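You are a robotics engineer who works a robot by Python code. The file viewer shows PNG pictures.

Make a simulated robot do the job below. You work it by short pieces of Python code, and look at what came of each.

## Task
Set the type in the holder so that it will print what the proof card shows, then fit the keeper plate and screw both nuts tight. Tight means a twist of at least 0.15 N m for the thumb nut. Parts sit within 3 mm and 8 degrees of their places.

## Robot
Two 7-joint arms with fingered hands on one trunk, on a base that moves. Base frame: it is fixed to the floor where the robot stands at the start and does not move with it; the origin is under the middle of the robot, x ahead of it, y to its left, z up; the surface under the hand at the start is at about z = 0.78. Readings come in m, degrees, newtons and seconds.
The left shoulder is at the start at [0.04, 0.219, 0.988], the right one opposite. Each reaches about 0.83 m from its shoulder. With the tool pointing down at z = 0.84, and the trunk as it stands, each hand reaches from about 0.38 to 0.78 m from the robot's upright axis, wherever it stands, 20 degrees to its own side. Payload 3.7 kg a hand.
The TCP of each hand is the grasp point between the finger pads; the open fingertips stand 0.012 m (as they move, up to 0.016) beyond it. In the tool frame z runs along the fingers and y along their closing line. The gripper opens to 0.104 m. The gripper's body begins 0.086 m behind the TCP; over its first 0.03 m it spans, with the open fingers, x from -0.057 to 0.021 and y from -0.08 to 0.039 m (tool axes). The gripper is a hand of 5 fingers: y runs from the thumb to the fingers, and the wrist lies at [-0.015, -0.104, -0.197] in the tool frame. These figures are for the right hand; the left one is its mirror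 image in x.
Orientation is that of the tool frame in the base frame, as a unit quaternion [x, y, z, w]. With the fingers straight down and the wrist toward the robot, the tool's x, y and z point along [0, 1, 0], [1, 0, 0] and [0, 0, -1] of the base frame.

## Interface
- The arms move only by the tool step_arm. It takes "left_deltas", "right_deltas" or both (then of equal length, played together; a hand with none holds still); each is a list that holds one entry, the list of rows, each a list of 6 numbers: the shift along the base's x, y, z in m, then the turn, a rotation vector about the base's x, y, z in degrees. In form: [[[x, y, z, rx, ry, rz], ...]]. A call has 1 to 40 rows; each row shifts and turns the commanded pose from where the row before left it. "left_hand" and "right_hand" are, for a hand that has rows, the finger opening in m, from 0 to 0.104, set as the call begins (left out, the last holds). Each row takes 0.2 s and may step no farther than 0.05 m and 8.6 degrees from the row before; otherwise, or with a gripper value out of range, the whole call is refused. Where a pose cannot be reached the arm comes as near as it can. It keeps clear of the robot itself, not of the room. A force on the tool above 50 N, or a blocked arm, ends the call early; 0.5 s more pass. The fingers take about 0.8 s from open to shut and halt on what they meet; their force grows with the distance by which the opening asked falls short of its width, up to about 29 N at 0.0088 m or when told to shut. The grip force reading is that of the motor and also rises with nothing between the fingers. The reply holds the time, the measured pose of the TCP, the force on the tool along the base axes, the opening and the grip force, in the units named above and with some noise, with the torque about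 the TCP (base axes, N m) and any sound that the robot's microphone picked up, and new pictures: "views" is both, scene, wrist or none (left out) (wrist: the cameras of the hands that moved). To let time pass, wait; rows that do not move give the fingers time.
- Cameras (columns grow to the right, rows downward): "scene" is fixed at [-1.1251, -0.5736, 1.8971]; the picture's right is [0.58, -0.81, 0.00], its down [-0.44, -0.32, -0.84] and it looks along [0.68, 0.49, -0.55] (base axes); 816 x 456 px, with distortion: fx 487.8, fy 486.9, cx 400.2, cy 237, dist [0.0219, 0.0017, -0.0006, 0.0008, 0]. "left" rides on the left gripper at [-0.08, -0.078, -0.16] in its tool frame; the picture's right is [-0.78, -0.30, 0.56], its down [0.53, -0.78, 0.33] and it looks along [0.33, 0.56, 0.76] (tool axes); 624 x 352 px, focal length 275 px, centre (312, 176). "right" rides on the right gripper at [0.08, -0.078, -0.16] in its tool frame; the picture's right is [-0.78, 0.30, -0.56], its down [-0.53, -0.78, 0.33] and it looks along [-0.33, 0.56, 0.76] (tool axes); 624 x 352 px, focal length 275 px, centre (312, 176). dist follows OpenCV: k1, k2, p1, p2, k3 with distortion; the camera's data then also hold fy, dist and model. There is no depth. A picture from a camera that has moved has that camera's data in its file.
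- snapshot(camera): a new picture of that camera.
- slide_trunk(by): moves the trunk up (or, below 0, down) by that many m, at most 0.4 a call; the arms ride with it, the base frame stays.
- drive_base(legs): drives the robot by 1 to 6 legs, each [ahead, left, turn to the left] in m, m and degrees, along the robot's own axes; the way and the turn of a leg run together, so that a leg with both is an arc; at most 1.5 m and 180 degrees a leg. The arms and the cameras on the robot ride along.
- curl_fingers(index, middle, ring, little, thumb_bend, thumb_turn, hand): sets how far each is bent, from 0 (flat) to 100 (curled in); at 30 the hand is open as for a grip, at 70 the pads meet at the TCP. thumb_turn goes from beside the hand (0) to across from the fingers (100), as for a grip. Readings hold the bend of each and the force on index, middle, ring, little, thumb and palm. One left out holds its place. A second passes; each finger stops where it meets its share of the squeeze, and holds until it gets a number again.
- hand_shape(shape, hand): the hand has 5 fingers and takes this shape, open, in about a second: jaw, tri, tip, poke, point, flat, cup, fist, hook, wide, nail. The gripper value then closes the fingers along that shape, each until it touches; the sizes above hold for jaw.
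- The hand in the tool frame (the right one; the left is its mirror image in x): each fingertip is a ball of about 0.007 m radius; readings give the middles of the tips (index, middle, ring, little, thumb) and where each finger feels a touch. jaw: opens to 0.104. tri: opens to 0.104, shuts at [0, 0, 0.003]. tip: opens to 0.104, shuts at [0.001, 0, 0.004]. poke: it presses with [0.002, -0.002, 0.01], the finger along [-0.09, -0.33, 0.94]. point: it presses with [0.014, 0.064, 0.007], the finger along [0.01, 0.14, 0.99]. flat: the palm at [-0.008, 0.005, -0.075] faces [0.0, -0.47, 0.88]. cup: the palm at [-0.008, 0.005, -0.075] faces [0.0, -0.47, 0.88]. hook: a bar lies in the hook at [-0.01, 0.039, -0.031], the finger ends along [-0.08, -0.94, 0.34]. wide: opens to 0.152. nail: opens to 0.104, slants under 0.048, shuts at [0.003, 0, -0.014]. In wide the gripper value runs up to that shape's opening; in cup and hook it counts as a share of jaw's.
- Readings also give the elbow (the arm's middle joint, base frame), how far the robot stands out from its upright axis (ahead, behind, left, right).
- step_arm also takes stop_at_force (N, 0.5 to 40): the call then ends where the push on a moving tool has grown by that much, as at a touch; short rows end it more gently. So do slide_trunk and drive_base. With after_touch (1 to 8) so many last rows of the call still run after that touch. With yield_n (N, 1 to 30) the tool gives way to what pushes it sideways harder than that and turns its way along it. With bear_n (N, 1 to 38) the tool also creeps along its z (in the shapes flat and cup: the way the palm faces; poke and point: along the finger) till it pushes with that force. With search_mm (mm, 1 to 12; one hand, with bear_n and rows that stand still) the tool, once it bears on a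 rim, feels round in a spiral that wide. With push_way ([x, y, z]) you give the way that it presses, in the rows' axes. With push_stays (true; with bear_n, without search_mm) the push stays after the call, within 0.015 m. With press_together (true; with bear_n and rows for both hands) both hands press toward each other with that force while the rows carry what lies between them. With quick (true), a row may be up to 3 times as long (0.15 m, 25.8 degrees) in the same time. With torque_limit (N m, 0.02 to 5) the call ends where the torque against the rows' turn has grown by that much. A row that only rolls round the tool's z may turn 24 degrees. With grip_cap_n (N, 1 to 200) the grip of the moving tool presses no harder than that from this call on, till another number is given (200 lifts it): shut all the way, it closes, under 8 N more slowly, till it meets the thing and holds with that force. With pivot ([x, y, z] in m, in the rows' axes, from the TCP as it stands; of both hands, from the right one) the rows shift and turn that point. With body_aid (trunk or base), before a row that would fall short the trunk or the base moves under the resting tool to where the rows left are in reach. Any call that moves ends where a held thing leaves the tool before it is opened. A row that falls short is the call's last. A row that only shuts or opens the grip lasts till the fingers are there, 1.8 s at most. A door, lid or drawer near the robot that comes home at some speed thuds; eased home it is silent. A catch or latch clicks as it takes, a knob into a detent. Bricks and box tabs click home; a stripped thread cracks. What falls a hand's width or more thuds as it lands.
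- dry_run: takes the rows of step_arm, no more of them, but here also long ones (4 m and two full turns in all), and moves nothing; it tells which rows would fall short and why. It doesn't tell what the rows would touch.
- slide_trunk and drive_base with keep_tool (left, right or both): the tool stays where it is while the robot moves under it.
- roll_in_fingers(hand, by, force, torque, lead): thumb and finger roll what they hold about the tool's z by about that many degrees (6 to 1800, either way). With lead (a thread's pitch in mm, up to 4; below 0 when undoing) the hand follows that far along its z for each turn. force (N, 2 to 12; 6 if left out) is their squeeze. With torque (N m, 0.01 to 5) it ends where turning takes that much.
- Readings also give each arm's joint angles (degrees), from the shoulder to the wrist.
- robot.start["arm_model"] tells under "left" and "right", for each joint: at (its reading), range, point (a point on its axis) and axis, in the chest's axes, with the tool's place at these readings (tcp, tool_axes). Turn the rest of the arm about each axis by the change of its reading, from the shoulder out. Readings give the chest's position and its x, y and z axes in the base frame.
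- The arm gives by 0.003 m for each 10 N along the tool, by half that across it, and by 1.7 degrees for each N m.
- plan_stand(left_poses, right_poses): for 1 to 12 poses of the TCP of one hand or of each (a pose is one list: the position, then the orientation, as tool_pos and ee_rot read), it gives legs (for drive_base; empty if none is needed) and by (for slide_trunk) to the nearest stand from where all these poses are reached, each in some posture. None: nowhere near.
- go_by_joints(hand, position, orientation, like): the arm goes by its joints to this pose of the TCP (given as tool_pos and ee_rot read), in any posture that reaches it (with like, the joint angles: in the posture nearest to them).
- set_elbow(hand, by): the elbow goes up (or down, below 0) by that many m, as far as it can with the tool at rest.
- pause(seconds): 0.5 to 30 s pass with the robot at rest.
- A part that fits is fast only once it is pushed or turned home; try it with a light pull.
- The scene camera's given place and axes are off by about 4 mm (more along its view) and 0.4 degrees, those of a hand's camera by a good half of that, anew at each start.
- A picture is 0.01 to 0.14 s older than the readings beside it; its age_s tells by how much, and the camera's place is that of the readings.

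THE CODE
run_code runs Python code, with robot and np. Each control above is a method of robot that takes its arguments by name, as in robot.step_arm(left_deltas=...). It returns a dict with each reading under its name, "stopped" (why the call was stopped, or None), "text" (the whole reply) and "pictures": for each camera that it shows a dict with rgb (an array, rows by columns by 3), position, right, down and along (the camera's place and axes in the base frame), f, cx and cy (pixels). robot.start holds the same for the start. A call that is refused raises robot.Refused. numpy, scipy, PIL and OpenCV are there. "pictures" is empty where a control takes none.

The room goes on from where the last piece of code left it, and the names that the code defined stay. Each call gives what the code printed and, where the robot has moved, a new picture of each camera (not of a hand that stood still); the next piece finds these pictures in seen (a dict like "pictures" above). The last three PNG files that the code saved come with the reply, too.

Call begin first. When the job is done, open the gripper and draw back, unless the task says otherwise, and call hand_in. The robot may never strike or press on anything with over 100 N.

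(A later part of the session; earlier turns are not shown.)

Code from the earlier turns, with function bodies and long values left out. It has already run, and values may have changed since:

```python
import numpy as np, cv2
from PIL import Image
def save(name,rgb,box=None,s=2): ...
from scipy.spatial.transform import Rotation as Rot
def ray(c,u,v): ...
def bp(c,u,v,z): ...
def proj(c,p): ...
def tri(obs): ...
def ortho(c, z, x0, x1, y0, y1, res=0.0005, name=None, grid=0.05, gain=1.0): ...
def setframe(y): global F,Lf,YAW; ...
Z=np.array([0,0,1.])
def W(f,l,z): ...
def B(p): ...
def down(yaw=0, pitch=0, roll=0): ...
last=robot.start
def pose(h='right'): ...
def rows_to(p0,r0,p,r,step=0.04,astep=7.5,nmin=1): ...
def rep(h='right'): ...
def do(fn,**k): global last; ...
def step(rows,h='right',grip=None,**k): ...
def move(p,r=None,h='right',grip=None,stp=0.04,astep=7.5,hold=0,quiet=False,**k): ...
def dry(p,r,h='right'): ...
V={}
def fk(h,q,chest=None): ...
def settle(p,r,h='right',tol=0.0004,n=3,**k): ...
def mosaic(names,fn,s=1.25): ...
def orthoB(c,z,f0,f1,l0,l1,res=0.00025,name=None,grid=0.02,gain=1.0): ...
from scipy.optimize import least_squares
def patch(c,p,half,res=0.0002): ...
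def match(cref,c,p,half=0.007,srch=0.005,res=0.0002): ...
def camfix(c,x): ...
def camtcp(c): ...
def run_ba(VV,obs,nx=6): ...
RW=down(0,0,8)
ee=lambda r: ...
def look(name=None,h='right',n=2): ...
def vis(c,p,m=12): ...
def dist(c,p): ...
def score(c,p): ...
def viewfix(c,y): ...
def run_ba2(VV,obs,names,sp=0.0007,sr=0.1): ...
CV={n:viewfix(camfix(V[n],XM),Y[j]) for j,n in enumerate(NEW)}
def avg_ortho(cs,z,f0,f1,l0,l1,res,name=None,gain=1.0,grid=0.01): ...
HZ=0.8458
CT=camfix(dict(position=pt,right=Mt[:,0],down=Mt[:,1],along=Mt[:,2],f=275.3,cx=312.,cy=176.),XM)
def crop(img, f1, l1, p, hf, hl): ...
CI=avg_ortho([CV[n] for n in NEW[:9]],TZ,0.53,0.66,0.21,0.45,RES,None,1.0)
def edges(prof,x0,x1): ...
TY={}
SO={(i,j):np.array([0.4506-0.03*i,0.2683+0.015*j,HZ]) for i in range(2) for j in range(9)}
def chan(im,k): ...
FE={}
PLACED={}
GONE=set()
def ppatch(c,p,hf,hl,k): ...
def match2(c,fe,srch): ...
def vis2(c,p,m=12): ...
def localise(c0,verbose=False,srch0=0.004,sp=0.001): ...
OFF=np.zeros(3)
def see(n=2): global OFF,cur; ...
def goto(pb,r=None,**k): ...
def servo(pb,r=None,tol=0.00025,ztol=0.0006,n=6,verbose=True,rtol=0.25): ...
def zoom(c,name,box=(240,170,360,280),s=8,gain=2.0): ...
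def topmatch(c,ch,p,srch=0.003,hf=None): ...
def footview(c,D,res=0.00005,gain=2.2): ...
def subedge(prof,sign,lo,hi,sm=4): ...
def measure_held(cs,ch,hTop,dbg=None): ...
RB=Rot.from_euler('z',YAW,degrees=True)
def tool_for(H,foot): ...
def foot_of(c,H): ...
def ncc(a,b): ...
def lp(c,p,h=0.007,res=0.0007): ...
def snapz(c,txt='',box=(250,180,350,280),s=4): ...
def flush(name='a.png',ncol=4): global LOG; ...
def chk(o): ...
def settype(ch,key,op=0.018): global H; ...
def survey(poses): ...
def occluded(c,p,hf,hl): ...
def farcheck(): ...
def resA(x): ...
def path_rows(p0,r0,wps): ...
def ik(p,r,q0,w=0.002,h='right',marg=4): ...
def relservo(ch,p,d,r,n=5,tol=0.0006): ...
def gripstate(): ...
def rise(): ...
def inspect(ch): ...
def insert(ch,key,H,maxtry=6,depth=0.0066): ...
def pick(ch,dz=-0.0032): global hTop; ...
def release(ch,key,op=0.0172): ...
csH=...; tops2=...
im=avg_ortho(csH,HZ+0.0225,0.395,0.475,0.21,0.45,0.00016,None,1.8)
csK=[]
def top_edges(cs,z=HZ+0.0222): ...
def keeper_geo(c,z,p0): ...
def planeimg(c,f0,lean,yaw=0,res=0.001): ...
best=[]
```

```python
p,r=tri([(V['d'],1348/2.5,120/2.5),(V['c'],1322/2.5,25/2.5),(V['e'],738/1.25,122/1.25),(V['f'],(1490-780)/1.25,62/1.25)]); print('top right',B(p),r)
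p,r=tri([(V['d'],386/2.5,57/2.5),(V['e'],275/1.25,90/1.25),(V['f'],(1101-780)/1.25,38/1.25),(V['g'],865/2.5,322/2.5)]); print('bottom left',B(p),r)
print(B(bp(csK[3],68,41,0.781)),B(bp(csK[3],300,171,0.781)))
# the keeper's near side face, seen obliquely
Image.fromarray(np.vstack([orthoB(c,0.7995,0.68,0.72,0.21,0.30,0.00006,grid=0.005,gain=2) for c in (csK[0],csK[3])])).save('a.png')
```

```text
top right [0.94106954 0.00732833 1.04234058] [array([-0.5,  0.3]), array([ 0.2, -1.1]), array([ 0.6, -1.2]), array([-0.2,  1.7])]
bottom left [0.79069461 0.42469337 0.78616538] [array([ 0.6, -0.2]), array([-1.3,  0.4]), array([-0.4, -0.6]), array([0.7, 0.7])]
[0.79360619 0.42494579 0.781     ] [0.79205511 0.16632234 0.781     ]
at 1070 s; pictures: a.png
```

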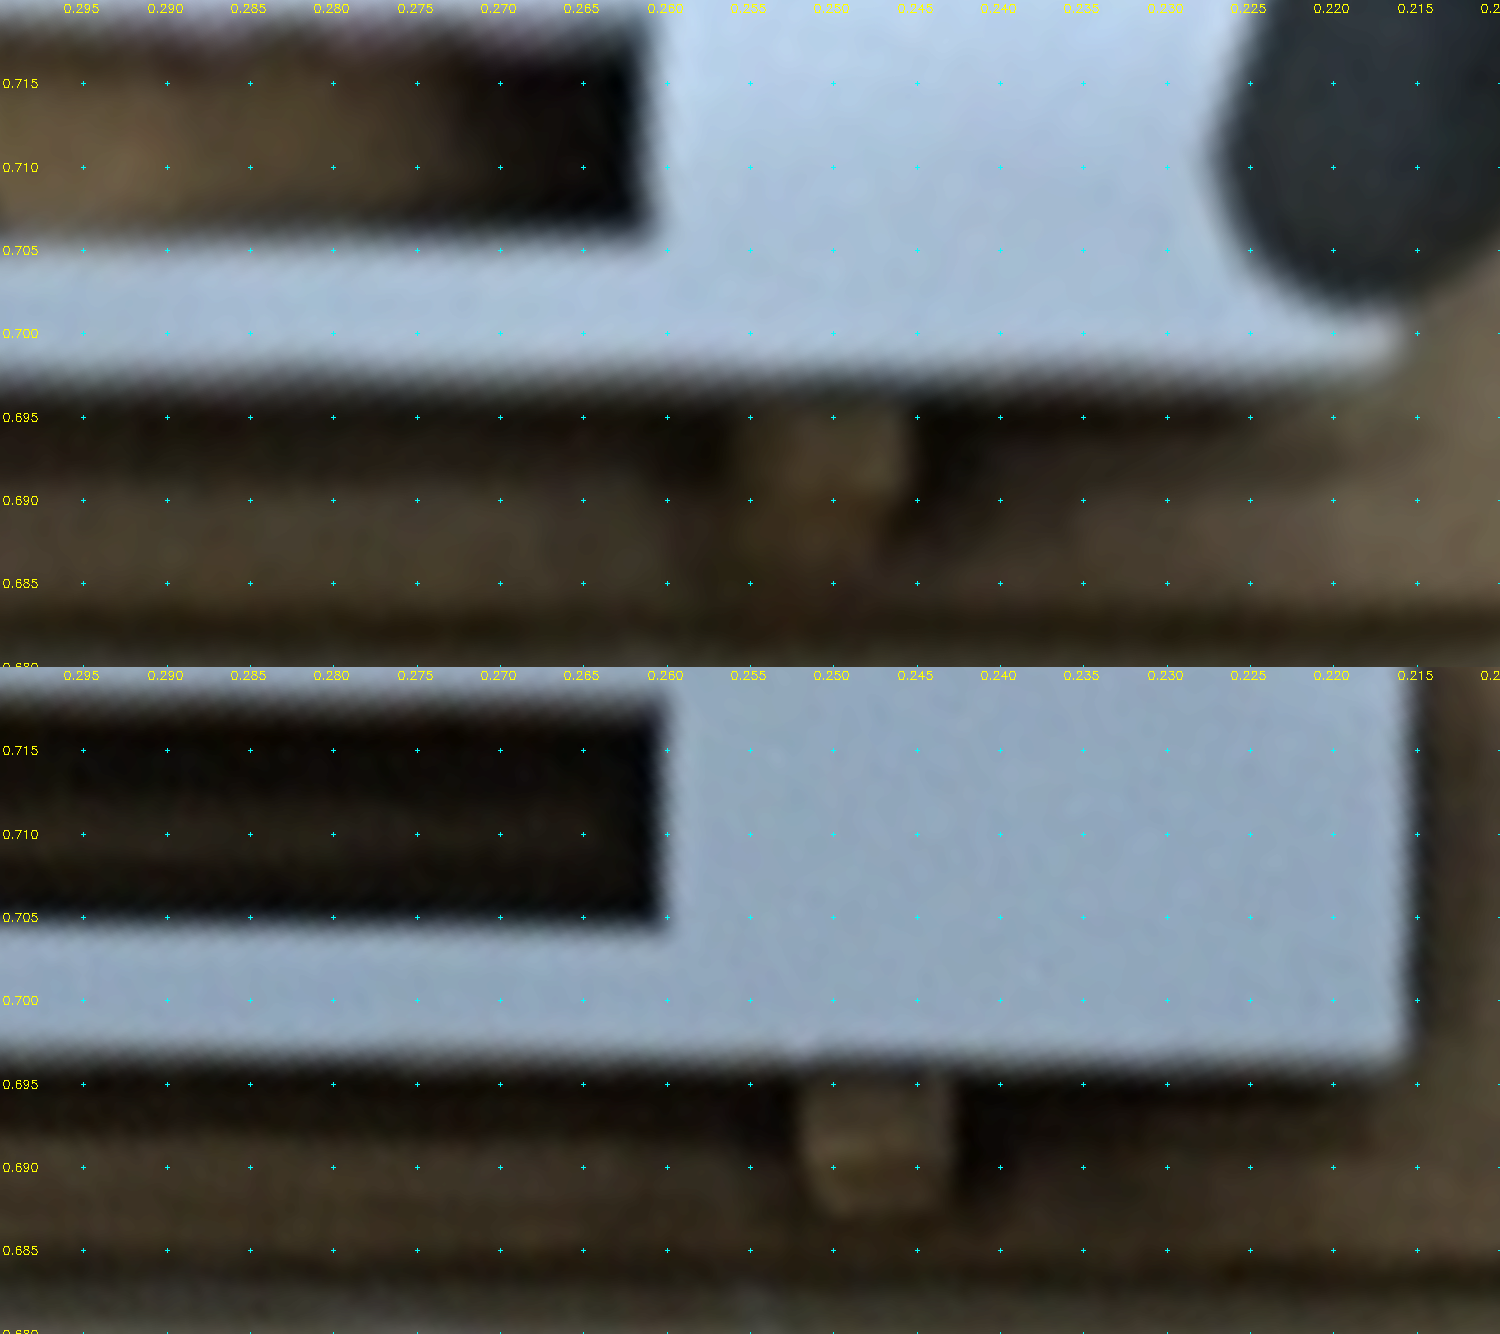

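```python
chk(goto([0.68,0.30,0.89],down()))
do(robot.hand_shape,shape='tri',hand='right')
chk(goto([0.7272,0.329,0.86],down(),grip=0.072,hold=3)); c=see(); print(np.array(last['right_fingertips']),last['right_gripper_width'],c['n'],last['right_joint angles'])
# plate model edges (plate frame: x=f, y=l, top face z=0); each: point, outward normal (away from metal)
PE=[]
for y in np.arange(-0.106,0.107,0.004):
    PE+=[((0.029,y),(1,0)),((-0.029,y),(-1,0))]
    if abs(y)<0.064:
        for x0 in (0.015,-0.015): PE+=[((x0+0.007,y),(-1,0)),((x0-0.007,y),(1,0))]
for sg in (1,-1):
    for x in np.arange(-0.024,0.025,0.003): PE.append(((x,sg*0.112),(0,sg)))
    for x0 in (0.015,-0.015):
        for x in (-0.003,0,0.003): PE.append(((x0+x,sg*0.068),(0,-sg)))
PEp=np.array([[*a,0] for a,b in PE]);PEn=np.array([[*b,0] for a,b in PE],float)
def handmask(c):
    m=np.zeros((352,624),np.uint8)
    cv2.fillPoly(m,[np.int32([(624,180),(460,150),(410,115),(360,125),(345,170),(322,215),(312,262),(330,305),(400,305),(440,352),(624,352)])],1)
    for t in c['tips']:
        u,v=proj(CT,t); cv2.circle(m,(int(u),int(v)),19,1,-1)
        cv2.line(m,(int(u),int(v)),(385,160) if t[1]>-0.01 else (350,265),1,46)
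    return m
def fit_plate(c,p0,r0,srch=(6,2.5,1.5),dbg=None,prior=(0.003,2.0),sel=None):
    G=cv2.GaussianBlur(c['rgb'][...,2].astype(np.float32)-0.5*c['rgb'][...,0],(0,0),0.6); hm=handmask(c)
    x=np.zeros(6)
    def T(x,P): return (Rot.from_rotvec(x[3:])*r0).apply(P)+p0+x[:3]
    for s_ in srch:
        uv=proj(c,T(x,PEp));tn=proj(c,T(x,PEp+np.cross([0,0,1],PEn)*0.001))-uv;tn/=np.linalg.norm(tn,axis=1)[:,None]
        nn=np.c_[-tn[:,1],tn[:,0]];nn*=np.sign(((proj(c,T(x,PEp+PEn*0.001))-uv)*nn).sum(1))[:,None]
        ts=np.arange(-s_-1,s_+1.01,0.25); I=[];Q=[]
        for i in range(len(uv)):
            u,v=uv[i]
            if not(6<u<618 and 6<v<346) or hm[int(v),int(u)] or (sel is not None and not sel[i]): continue
            pts=uv[i]+ts[:,None,None]*nn[i]+np.arange(-1.5,1.6,1)[None,:,None]*tn[i]
            pr=cv2.remap(G,pts[...,0].astype(np.float32),pts[...,1].astype(np.float32),cv2.INTER_CUBIC).mean(1); g=-np.gradient(pr,0.25)
            k=int(np.argmax(g))
            if g[k]<3 or k<2 or k>len(ts)-3: continue
            w=np.clip(g-0.5*g[k],0,None)*(np.abs(ts-ts[k])<1.5); I.append(i);Q.append(uv[i]+nn[i]*(w*ts).sum()/w.sum())
        I=np.array(I);Q=np.array(Q);N=nn[I]
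        def res(x): return np.r_[(((proj(c,T(x,PEp[I]+PEn[I]*0.00015))-Q)*N).sum(1))/0.3,x[:3]/prior[0],x[3:]/np.radians(prior[1])]
        s=least_squares(res,x,loss='soft_l1',x_scale=0.001); x=s.x
    p=p0+x[:3];r=Rot.from_rotvec(x[3:])*r0
    e=(RB.inv()*r).as_euler('ZYX',degrees=True)
    print('  plate',np.round(B(p),4),'yaw/pitch/roll',np.round(e,2),'n',len(I),'rms %.2f'%(np.median(np.abs(s.fun[:len(I)]))*0.3))
    if dbg:
        im=cv2.resize(np.clip(c['rgb'][:,:420]*1.7,0,255).astype(np.uint8),None,fx=3,fy=3,interpolation=cv2.INTER_CUBIC)
        for q in proj(c,T(x,PEp[I])): cv2.circle(im,(int(q[0]*3+1.5),int(q[1]*3+1.5)),1,(255,0,0),-1)
        Image.fromarray(im).save(dbg)
    return p,r
pK=W(0.7272,0.329,0.7995)
for cc in csK+[c]: fit_plate(cc,pK,RB,dbg='a.png')
```

```text
[[ 0.0094  0.0428  0.004 ]
 [-0.0079  0.0428  0.0041]
 [-0.0255 -0.0071 -0.0559]
 [-0.0365 -0.0075 -0.0617]
 [ 0.     -0.0432  0.0035]] 0.0716 9 [106.9, 9.6, -113.1, 49.6, -100.8, 77.4, -100.6]
  plate [0.7259 0.3294 0.8017] yaw/pitch/roll [ 0.09 -0.31 -0.07] n 259 rms 0.13
  plate [0.7288 0.3296 0.7987] yaw/pitch/roll [ 0.08 -0.26 -0.55] n 260 rms 0.16
  plate [0.7262 0.3295 0.803 ] yaw/pitch/roll [ 0.22 -0.24  0.06] n 175 rms 0.12
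  plate [0.7256 0.3277 0.8021] yaw/pitch/roll [-0.71  0.34 -0.46] n 254 rms 0.14
  plate [0.7274 0.3301 0.7999] yaw/pitch/roll [ 0.23 -0.5  -0.33] n 193 rms 0.16
at 1074 s; pictures: scene, right, a.png
```

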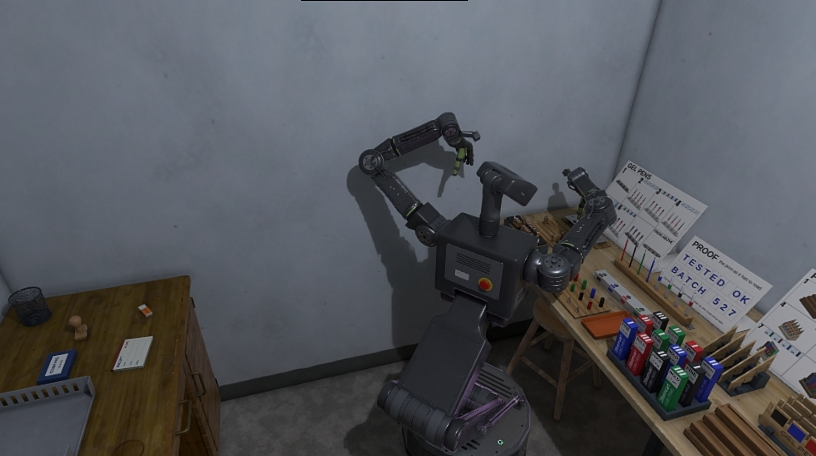

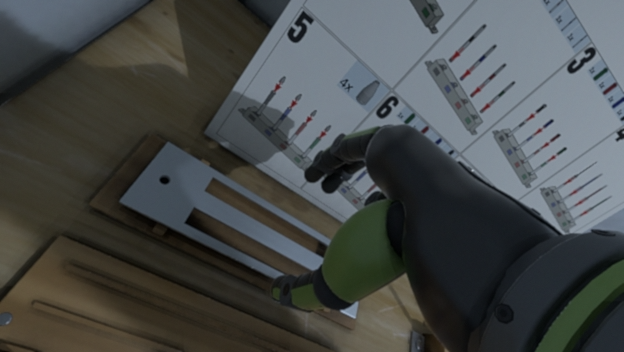

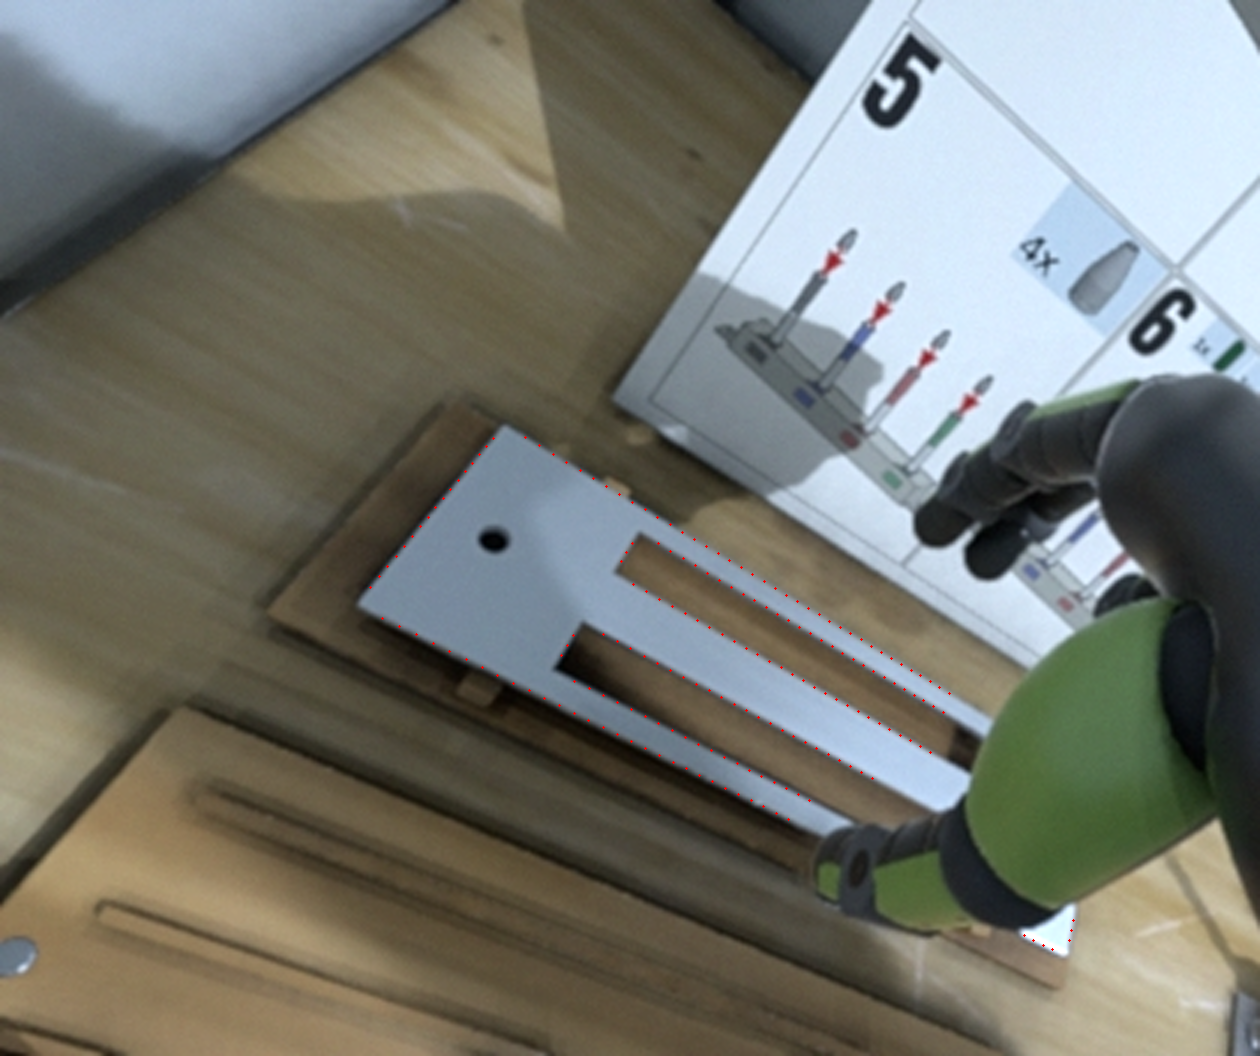

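```python
chk(goto([0.7272,0.329,0.822],down(),grip=0.037,stp=0.015)); c=see(); pp,rr=fit_plate(c,pK,RB); print(B(c['vp']),B(c['tp']))
e=B(pp-c['vp']); step([W(e[0],e[1],0).tolist()+[0,0,0]])
o=step([[0,0,-0.0015,0,0,0]]*12,stop_at_force=2.0); c=see(); rep(); pp,rr=fit_plate(c,pK,RB)
print(B(c['vp']),B(c['tp']),'plate - tcp',np.round(B(pp-c['vp'])*1000,1),last['right_finger forces'],last.get('right_touch'),last['right_fingertips'])
zt_read=c['tp'][2]; dz_touch=B(pp-c['vp'])[2]
chk(step([[0,0,0.004,0,0,0]]*2)); step([[0]*6]*2,grip=0.071)
```

```text
plate [0.7271 0.3302 0.8004] yaw/pitch/roll [ 0.09 -0.85 -0.31] n 147 rms 0.14
[0.72775839 0.33024993 0.82320062] [0.72488506 0.33043549 0.8243    ]
t=1079.2 right B [0.7253 0.3305 0.814 ] F [0.  0.  0.3] w 0.0382 g 0.1 elbowB [0.528 0.04  1.048] stop: None
  plate [0.7272 0.3304 0.8007] yaw/pitch/roll [ 0.13 -0.86 -0.4 ] n 140 rms 0.12
[0.7288756  0.33069782 0.81240927] [0.72532308 0.33052568 0.814     ] plate - tcp [ -1.7  -0.3 -11.7] [0.0, 0.4, 0.0, 0.0, 0.0, 0.1] [None, [-0.0129, 0.0245, 0.0117], None, None, None] [[0.0086, 0.0249, 0.0039], [-0.0092, 0.0262, 0.0039], [-0.0253, -0.0082, -0.0545], [-0.0355, -0.0083, -0.0619], [0.0004, -0.0265, 0.0022]]
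at 1081 s; pictures: scene, right
```

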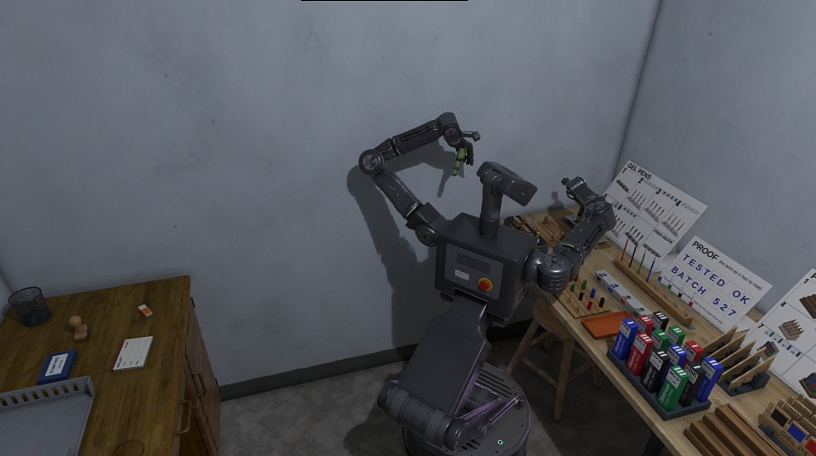

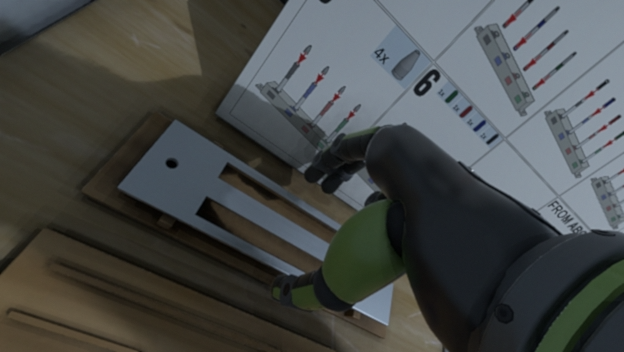

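```python
def plateservo(dz,n=6,tol=0.0005):
    global pK
    for i in range(n):
        c=see(); pp,rr=fit_plate(c,pK,RB); pK=pp; e=B(pp-c['vp'])+[0,0,dz]; rv=(down()*c['vr'].inv()).as_rotvec(degrees=True)
        print('   e',np.round(e*1000,1),np.round(rv,2))
        if np.abs(e).max()<tol: break
        if i<n-1: chk(step([np.r_[W(*e),rv*(np.linalg.norm(rv)>0.4)]],stop_at_force=3))
    return c
c=plateservo(0.015,3,0.001)
chk(step([[0,0,-0.0043,0,0,0]]*3,stop_at_force=2.5))
c=plateservo(0.0021); print(last['right_finger forces'],last['right_fingertips'])
step([[0]*6],grip=0.0,grip_cap_n=7); c=see(); pp,rr=fit_plate(c,pK,RB,dbg='a.png'); print(np.round(B(pp-c['vp'])*1000,1),last['right_finger forces'],last['right_fingertips'],last.get('right_touch'),last['right_mean force'])
```

```text
plate [0.727  0.3303 0.8007] yaw/pitch/roll [ 0.05 -0.61 -0.32] n 176 rms 0.18
   e [-2.3 -0.4 -4.5] [ 0.08 -0.07  0.  ]
  plate [0.7273 0.3303 0.8009] yaw/pitch/roll [ 0.16 -0.98 -0.58] n 166 rms 0.17
   e [0.7 1.2 0.3] [ 0.13 -0.14 -0.12]
  plate [0.7271 0.3304 0.8008] yaw/pitch/roll [ 0.04 -0.93 -0.42] n 164 rms 0.16
   e [-0.  -0.4  0.6] [ 0.06 -0.02 -0.01]
  plate [0.7274 0.3303 0.8002] yaw/pitch/roll [ 0.08 -0.8  -0.56] n 143 rms 0.14
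   e [ 1.  -0.6 -0.1] [ 0.13 -0.13 -0.08]
  plate [0.7273 0.3303 0.8004] yaw/pitch/roll [ 0.03 -0.76 -0.58] n 145 rms 0.14
   e [ 1.3  0.2 -0.2] [ 0.14 -0.15 -0.  ]
  plate [0.7274 0.3303 0.8005] yaw/pitch/roll [ 0.12 -0.78 -0.61] n 145 rms 0.13
   e [-0.4  0.5  0.1] [ 0.15 -0.22 -0.11]
[0.0, 0.0, 0.0, 0.0, 0.1, 0.1] [[0.0087, 0.0413, 0.0042], [-0.0093, 0.0436, 0.0042], [-0.0253, -0.0082, -0.0545], [-0.0355, -0.0083, -0.0619], [0.0, -0.0442, 0.0025]]
  plate [0.7274 0.3303 0.8009] yaw/pitch/roll [ 0.29 -0.68 -0.64] n 137 rms 0.12
[-0.8  0.4 -2.1] [3.8, 3.2, 0.0, 0.0, 7.0, 0.1] [[0.009, 0.0334, 0.0033], [-0.0089, 0.0347, 0.0039], [-0.0244, -0.0072, -0.063], [-0.0363, -0.0079, -0.0671], [0.0, -0.0346, 0.003]] [[0.0083, 0.0289, 0.0039], [-0.0088, 0.0288, 0.0041], None, None, [0.0005, -0.0284, 0.0034]] [-0.36, -0.28, -0.06]
at 1089 s; pictures: scene, right, a.png
```

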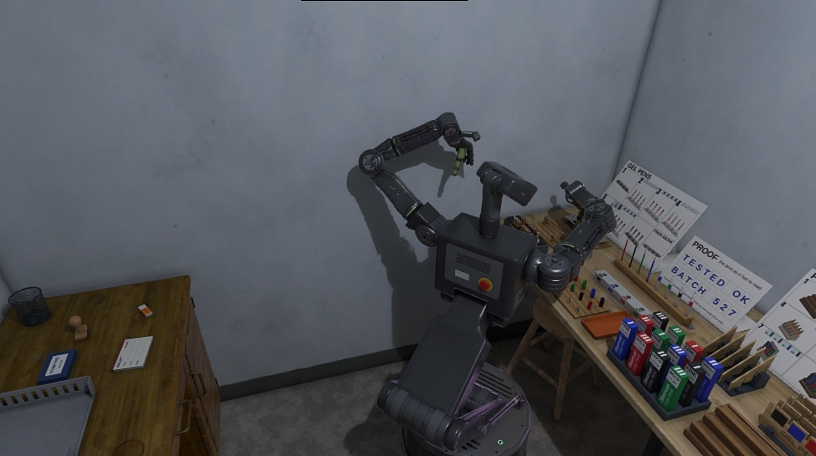

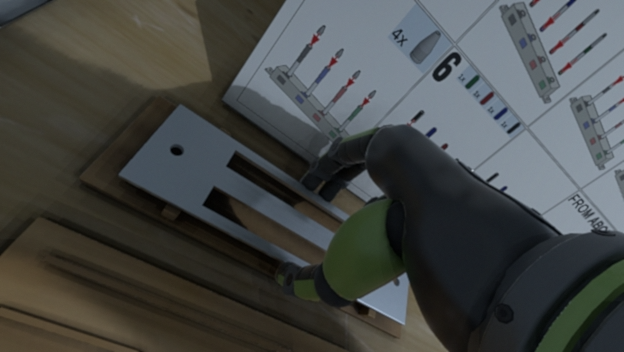

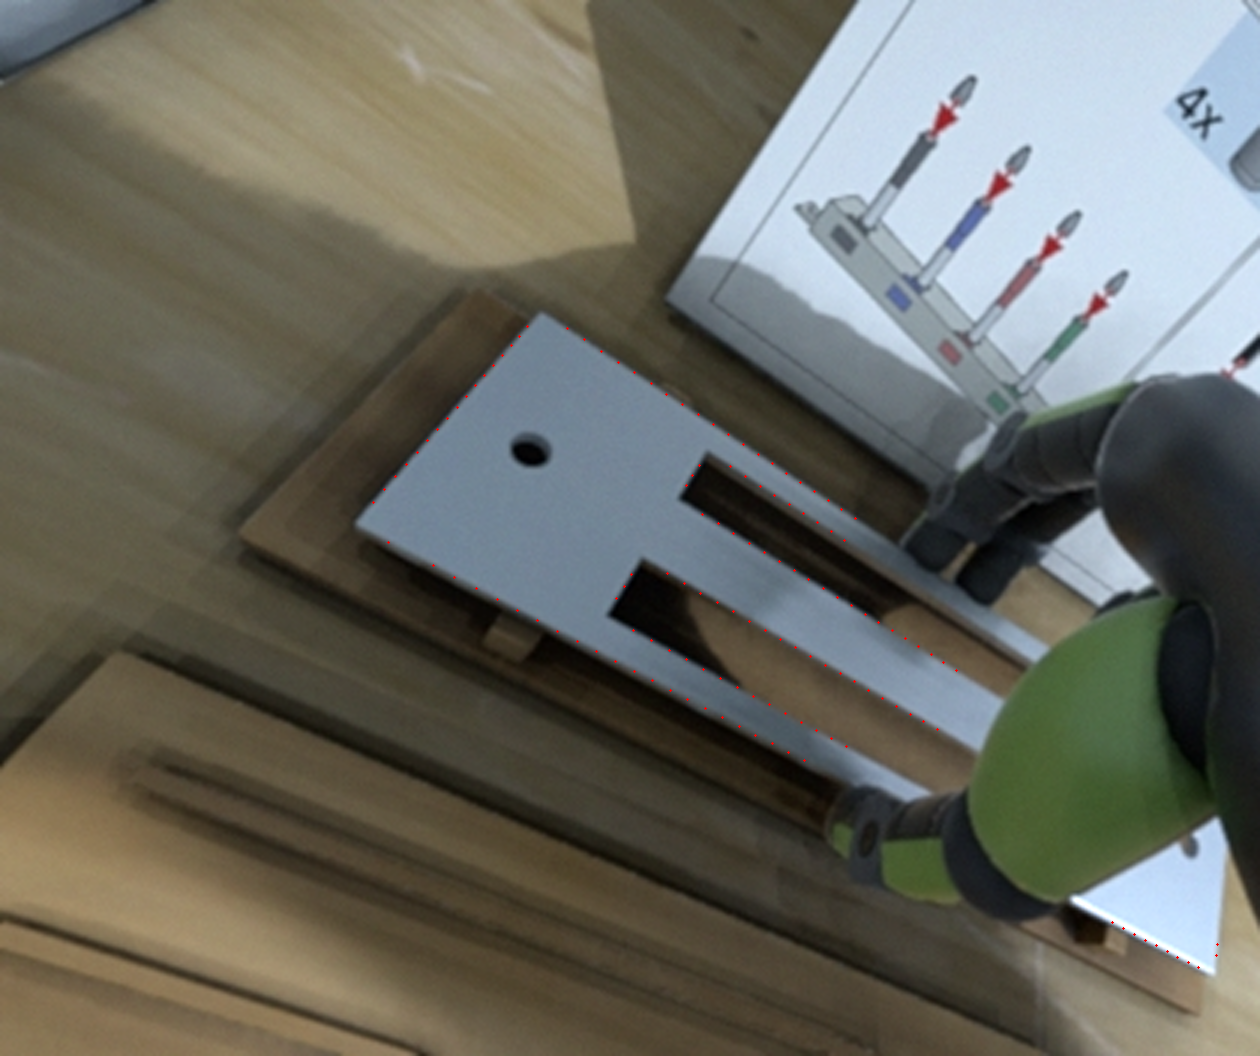

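```python
def inhand(c,p,r): return dict(p=c['vr'].inv().apply(p-c['vp']),r=c['vr'].inv()*r)
step([[0]*6]*2,grip=0.0,grip_cap_n=11); c=see(); pp,rr=fit_plate(c,pK,RB); print(last['right_finger forces'],last.get('right_touch'))
e_=(RB.inv()*rr).as_euler('ZYX',degrees=True); BIAS=Rot.from_euler('ZYX',[0,e_[1],e_[2]],degrees=True)
HK=inhand(c,pp,rr)
def held_plate(c,dbg=None,**k):
    global HK
    pp,rr=fit_plate(c,c['vp']+c['vr'].apply(HK['p']),c['vr']*HK['r'],dbg=dbg,**k); HK=inhand(c,pp,rr)
    rt=rr*BIAS.inv(); print('   in hand',np.round(HK['p']*1000,1),'true ypr',np.round((RB.inv()*rt).as_euler('ZYX',degrees=True),2),'forces',last['right_finger forces'])
    return pp,rt
chk(step([[0,0,0.0015,0,0,0]]*4)); o=do(robot.pause,seconds=1.0); print(last['right_mean force'],last['right_torque'])
c=see(); held_plate(c); print(last.get('right_touch'))
```

```text
plate [0.7273 0.3303 0.8013] yaw/pitch/roll [ 0.34 -0.81 -0.56] n 138 rms 0.13
[5.8, 5.2, 0.1, 0.0, 10.7, 0.0] [[0.0076, 0.028, 0.0043], [-0.0083, 0.0292, 0.0041], None, None, [0.0005, -0.0301, 0.0023]]
[-0.03, 0.28, -0.63] [0.02, -0.04, 0.03]
  plate [0.7245 0.3297 0.8073] yaw/pitch/roll [-0.62 -1.12 -0.42] n 137 rms 0.14
   in hand [ 0.5 -1.   2.2] true ypr [-0.62 -0.3   0.15] forces [6.0, 5.0, 0.0, 0.1, 11.0, 0.1]
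[[0.0096, 0.0279, 0.004], [-0.0089, 0.0278, 0.0041], None, None, [-0.0002, -0.0302, 0.0029]]
at 1093 s; pictures: scene, right
```

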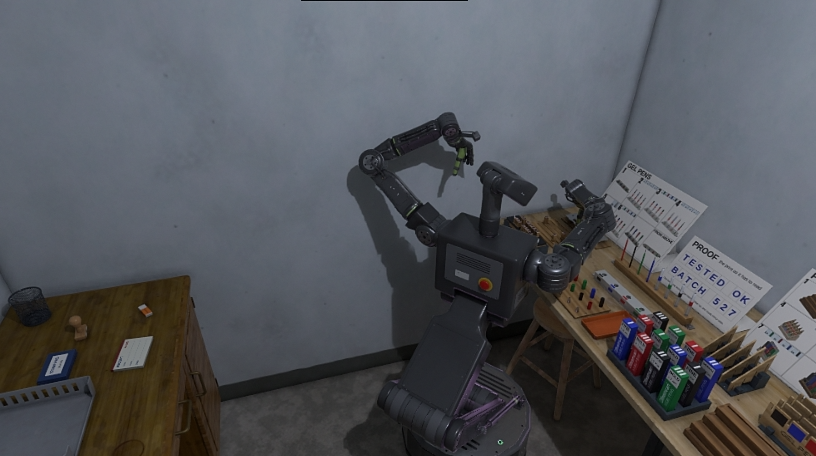

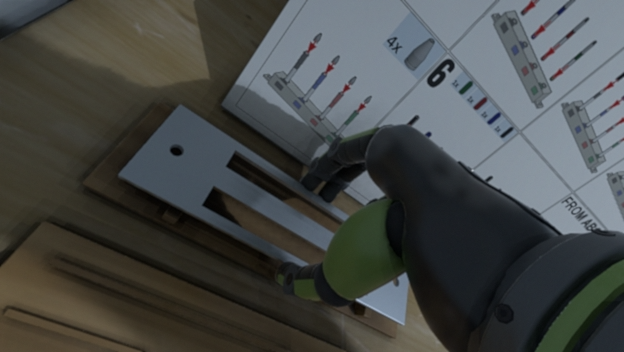

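```python
for k,fe in FE.items():
    if k.startswith('x') and fe['p'][0]>0.68 and k!='x24': GONE.add(k)
chk(goto([0.72,0.329,0.86],down(),stp=0.01)); chk(goto([0.60,0.329,0.90],down(),stp=0.015)); c=see(); held_plate(c)
chk(goto([0.4355,0.3283,0.90],down(),stp=0.015)); c=see(); print(c['n'],c.get('err')); pp,rt=held_plate(c,dbg='a.png'); rep()
```

```text
plate [0.5977 0.327  0.8993] yaw/pitch/roll [ 0.43 -0.97 -0.47] n 140 rms 0.33
   in hand [ 0.6 -0.5  2.8] true ypr [ 0.44 -0.16  0.1 ] forces [6.0, 5.0, 0.0, 0.1, 11.0, 0.0]
6 0.39556419721768554
  plate [0.4351 0.3259 0.8963] yaw/pitch/roll [ 0.7  -2.18  0.07] n 137 rms 0.26
   in hand [ 0.1 -0.9  2.4] true ypr [ 0.71 -1.37  0.63] forces [5.9, 4.7, 0.0, 0.0, 10.5, 0.0]
t=1100.8 right B [0.4336 0.3281 0.9005] F [ 0.1 -0.9 -0.3] w 0.052 g 11.0 elbowB [0.466 0.058 1.148] stop: None
at 1101 s; pictures: scene, right, a.png
```

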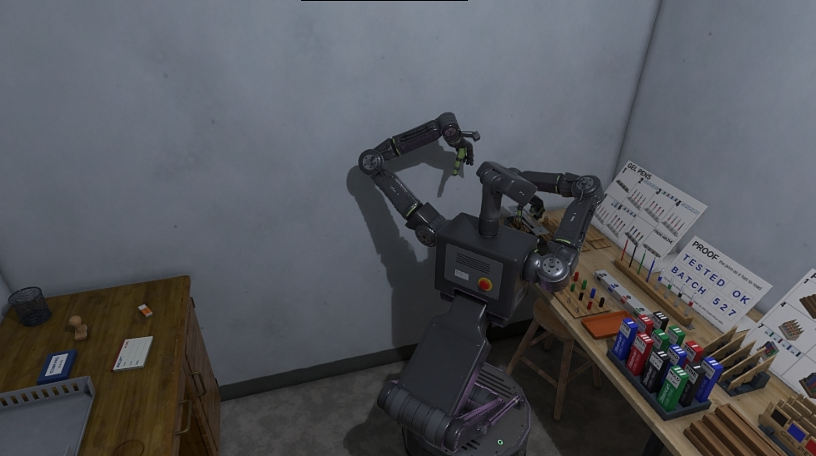

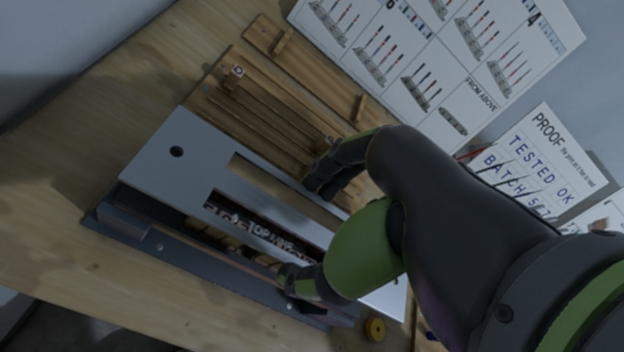

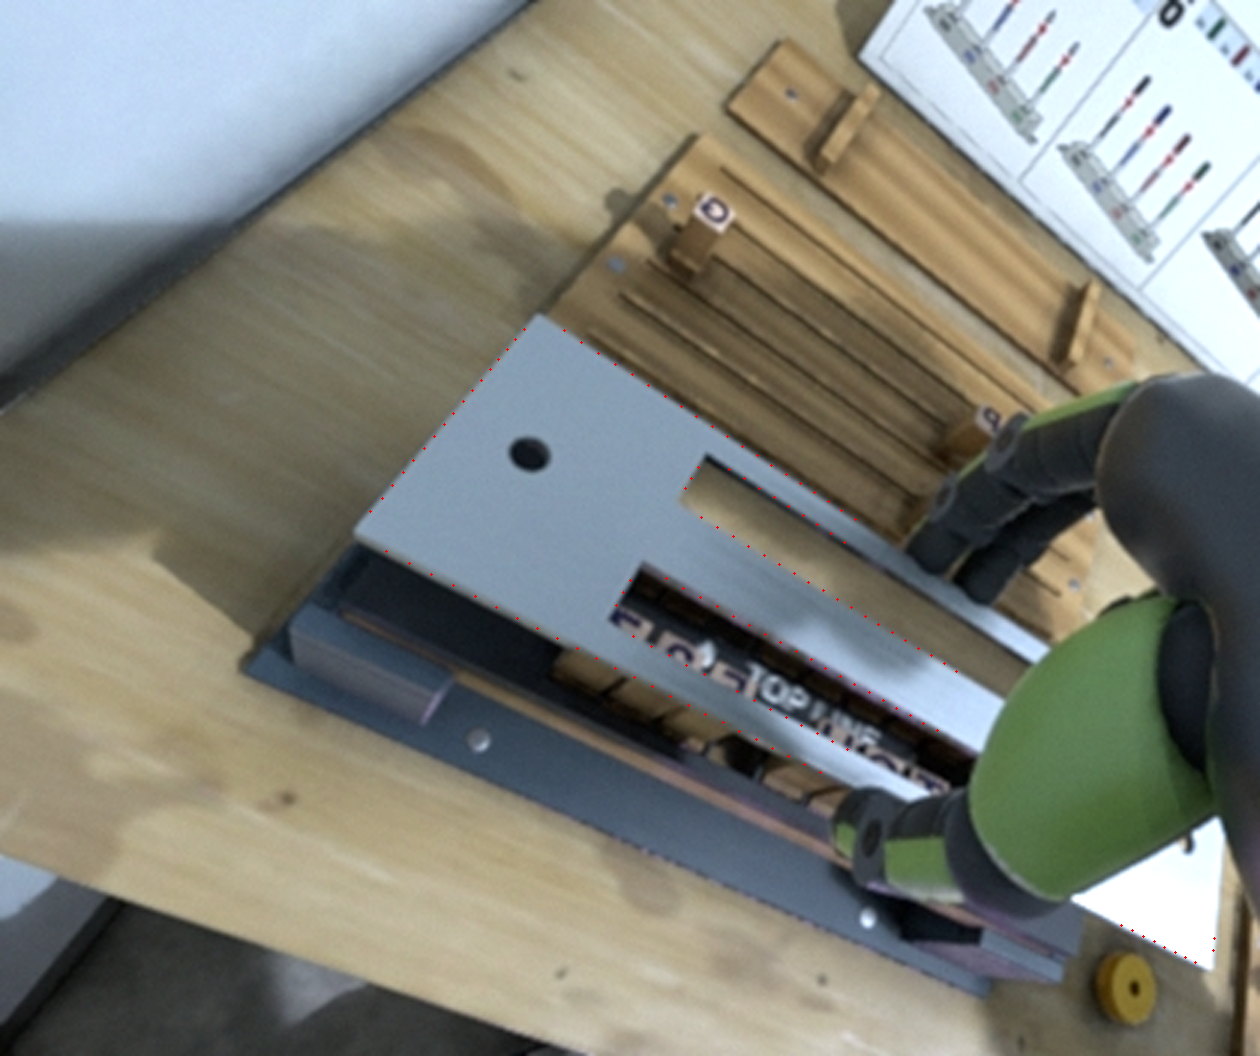

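```python
cP=c
good=csH+[CV[n] for n in ['n5','n6','n7','n8','n9','n10','n11','touch']]
seeds={'scrL':(478,740,0.787),'scrR':(868,917,0.787),'k1':(286,797,0.7795),'k2':(560,972,0.7795),'k3':(822,978,0.7795),'bcL':(250,667,0.785),'cs1':(616,264,0.789),'cs2':(670,199,0.789),'st':(640,885,0.7795),'bcR':(985,990,0.785)}
for nm,(u,v,z) in seeds.items():
    p=B(bp(cP,u/3-0.33,v/3-0.33,z)); vs=[x for x in good if vis2(x,p,12)]
    fe=dict(p=p,T=ppatch(cP,p,0.007,0.007,'g'),k='g',hf=0.007,hl=0.007,s=0.25); ob=[]
    for x in vs:
        q,sc=match2(x,fe,0.005)
        if sc>0.75: ob.append((x,*proj(x,W(*q))))
    if len(ob)<3: print(nm,'few',len(vs),len(ob)); continue
    pw,rs=tri(ob); keep=[o for o,r in zip(ob,rs) if np.abs(r).max()<max(0.5,2*np.median(np.abs(rs)))]
    if len(keep)>=3: pw,rs=tri(keep)
    print(nm,len(ob),len(keep),np.round(B(pw),4),'d',np.round((B(pw)-p)*1000,1),'rms %.2f'%np.sqrt(np.mean(np.square(rs))))
    # template stays the patch of the present view, centred on the same surface point
    if np.sqrt(np.mean(np.square(rs)))<0.35 and abs(B(pw)[2]-z)<0.005: fe['p']=B(pw); FE['y'+nm]=fe
selP=np.array([(n[0]>0) or (n[1]<0) or (n[1]>0 and p[1]>0.1) for p,n in zip(PEp,PEn)])
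for cc in csK[1:3]: fit_plate(cc,W(0.7272,0.33,0.8),RB,sel=selP)
```

```text
scrL 8 6 [0.4022 0.3981 0.7863] d [ 0.2  0.7 -0.7] rms 0.55
scrR 7 5 [0.4025 0.2573 0.7841] d [-0.4 -1.3 -2.9] rms 0.29
k1 3 1 [0.3717 0.4299 0.7786] d [ 0.   0.6 -0.9] rms 0.31
k2 6 6 [0.3565 0.3448 0.7794] d [-0.5  0.7 -0.1] rms 0.19
k3 7 7 [0.3805 0.2644 0.7789] d [-0.6  0.4 -0.6] rms 0.16
bcL 3 1 [0.3952 0.4567 0.7776] d [-0.1  2.1 -7.4] rms 1.01
cs1 few 12 0
cs2 few 12 1
st 9 6 [0.3848 0.3344 0.7799] d [-0.4  0.4  0.4] rms 0.13
bcR few 3 0
  plate [0.7288 0.3297 0.7986] yaw/pitch/roll [ 0.01  0.12 -0.61] n 142 rms 0.09
  plate [0.7268 0.3298 0.8015] yaw/pitch/roll [ 0.21 -0.19  0.35] n 100 rms 0.06
at 1101 s; pictures: none, as the robot has not moved
```

```python
BIAS=Rot.identity()
_occ2=occluded
PLATE=[None]
def occluded(c,p,hf,hl):
    if PLATE[0] is not None:
        pb=B(PLATE[0]); cb=B(c['position']); x=p+(cb-p)*(pb[2]-p[2])/(cb[2]-p[2]); d=x-pb; k=(cb[2]-pb[2])/(cb[2]-p[2])
        if p[2]<pb[2] and abs(d[0])<0.029+hf*k and abs(d[1])<0.112+hl*k:
            inslot=abs(abs(d[0])-0.015)<0.0028 and abs(d[1])<0.064 and p[2]>HZ+0.02
            if not inslot: return True
    return _occ2(c,p,hf,hl)
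def vis2(c,p,m=12):
    u,v=proj(c,W(*p)); return (m<u<268 and m<v<352-m) or (m<u<295 and m<v<180) or (m<u<350 and m<v<125) or (m<u<400 and 312<v<340)
def seeP(dbg=None):
    p,r=pose(); PLATE[0]=p+OFF+r.apply(HK['p']); c=see()
    pp,rt=held_plate(c,dbg=dbg,sel=selP,prior=(0.001,0.4)); return c,pp,rt
def plate_to(pb,yaw=0.2,pitch=0,roll=0,n=6,tol=0.0003,ztol=0.0007,rtol=0.25,force=3):
    rT=RB*Rot.from_euler('ZYX',[yaw,pitch,roll],degrees=True)
    for i in range(n):
        c,pp,rt=seeP(); e=np.array(pb)-B(pp); rv=(rT*rt.inv()).as_rotvec(degrees=True); rb=B(rv)
        print(' servo n',c['n'],'px %.2f'%c.get('err',9),'e',np.round(e*1000,2),'r',np.round(rb,2),'F',np.round(B(last['right_mean force']),1))
        if np.abs(e[:2]).max()<tol and abs(e[2])<ztol and abs(rb[2])<rtol and np.abs(rb[:2]).max()<0.5: break
        if i<n-1: step([np.r_[W(*e),rv]],stop_at_force=force)
    return c,pp,rt
def platezoom(c,z,name,gain=2.0):
    return orthoB(c,z,0.40,0.472,0.30,0.445,0.0001,name,grid=0.01,gain=gain)
c,pp,rt=plate_to([0.4356,0.3283,0.884],n=3,tol=0.001)
c,pp,rt=plate_to([0.4356,0.3283,0.8752],n=6)
platezoom(c,0.868,'a.png')
```

```text
plate [0.4348 0.3262 0.8961] yaw/pitch/roll [ 0.42 -1.8   0.09] n 77 rms 0.09
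   in hand [ 0.2 -1.   2.5] true ypr [ 0.42 -1.8   0.09] forces [5.8, 4.6, 0.0, 0.1, 10.5, 0.0]
 servo n 10 px 0.26 e [  0.84   2.06 -12.13] r [-0.1   1.8  -0.23] F [ 0.5 -0.1 -1.3]
  plate [0.4343 0.3291 0.885 ] yaw/pitch/roll [-1.55  0.91 -0.93] n 78 rms 0.12
   in hand [ 1.3 -1.1  2.3] true ypr [-1.55  0.91 -0.93] forces [6.1, 4.7, 0.1, 0.0, 10.9, 0.0]
 servo n 8 px 0.18 e [ 1.26 -0.84 -1.01] r [ 0.91 -0.92  1.74] F [ 0.   0.2 -0.9]
  plate [0.4358 0.3295 0.8843] yaw/pitch/roll [ 0.58 -0.15  0.39] n 79 rms 0.11
   in hand [ 1.  -0.9  2.4] true ypr [ 0.58 -0.15  0.39] forces [6.0, 4.7, 0.0, 0.1, 10.7, 0.1]
 servo n 10 px 0.19 e [-0.16 -1.23 -0.27] r [-0.39  0.15 -0.38] F [ 0.3  0.2 -0.9]
  plate [0.4357 0.3295 0.8842] yaw/pitch/roll [ 0.62 -0.13  0.46] n 79 rms 0.12
   in hand [ 0.9 -0.9  2.4] true ypr [ 0.62 -0.13  0.46] forces [6.2, 4.6, 0.1, 0.0, 10.6, 0.0]
 servo n 10 px 0.26 e [-0.09 -1.17 -9.02] r [-0.46  0.13 -0.42] F [-0.5  0.  -1. ]
  plate [0.4364 0.3273 0.8756] yaw/pitch/roll [ 1.3  -0.02  0.14] n 78 rms 0.06
   in hand [ 0.5 -0.9  2.2] true ypr [ 1.3  -0.02  0.14] forces [5.6, 4.9, 0.0, 0.1, 10.5, 0.0]
 servo n 9 px 0.20 e [-0.78  1.   -0.35] r [-0.14  0.02 -1.1 ] F [-0.2  0.3 -0.9]
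  plate [0.4354 0.3287 0.8747] yaw/pitch/roll [ 0.26  0.07 -0.05] n 77 rms 0.06
   in hand [ 0.5 -0.9  2.3] true ypr [ 0.26  0.07 -0.05] forces [5.6, 4.8, 0.0, 0.0, 10.5, 0.0]
 servo n 10 px 0.24 e [ 0.21 -0.4   0.46] r [ 0.06 -0.07 -0.06] F [ 0.2  0.2 -0.9]
  plate [0.4355 0.3287 0.8747] yaw/pitch/roll [ 0.24  0.03 -0.05] n 77 rms 0.06
   in hand [ 0.5 -0.9  2.3] true ypr [ 0.24  0.03 -0.05] forces [5.9, 4.8, 0.1, 0.1, 10.5, 0.0]
 servo n 10 px 0.22 e [ 0.14 -0.4   0.49] r [ 0.05 -0.03 -0.04] F [-0.4  0.2 -0.9]
  plate [0.4365 0.3292 0.8754] yaw/pitch/roll [-0.2  -0.07 -0.03] n 77 rms 0.06
   in hand [ 0.5 -0.9  2.3] true ypr [-0.2  -0.07 -0.03] forces [5.7, 4.8, 0.0, 0.0, 10.6, 0.1]
 servo n 9 px 0.21 e [-0.86 -0.9  -0.23] r [0.03 0.07 0.4 ] F [ 0.   0.1 -0.9]
  plate [0.4349 0.3289 0.8754] yaw/pitch/roll [-0.21 -0.17  0.41] n 77 rms 0.05
   in hand [ 0.8 -0.9  2.3] true ypr [-0.21 -0.17  0.41] forces [5.9, 4.5, 0.0, 0.1, 10.3, 0.0]
 servo n 9 px 0.19 e [ 0.71 -0.59 -0.21] r [-0.41  0.17  0.41] F [ 0.1 -0.1 -1.1]
at 1110 s; pictures: scene, right, a.png
```

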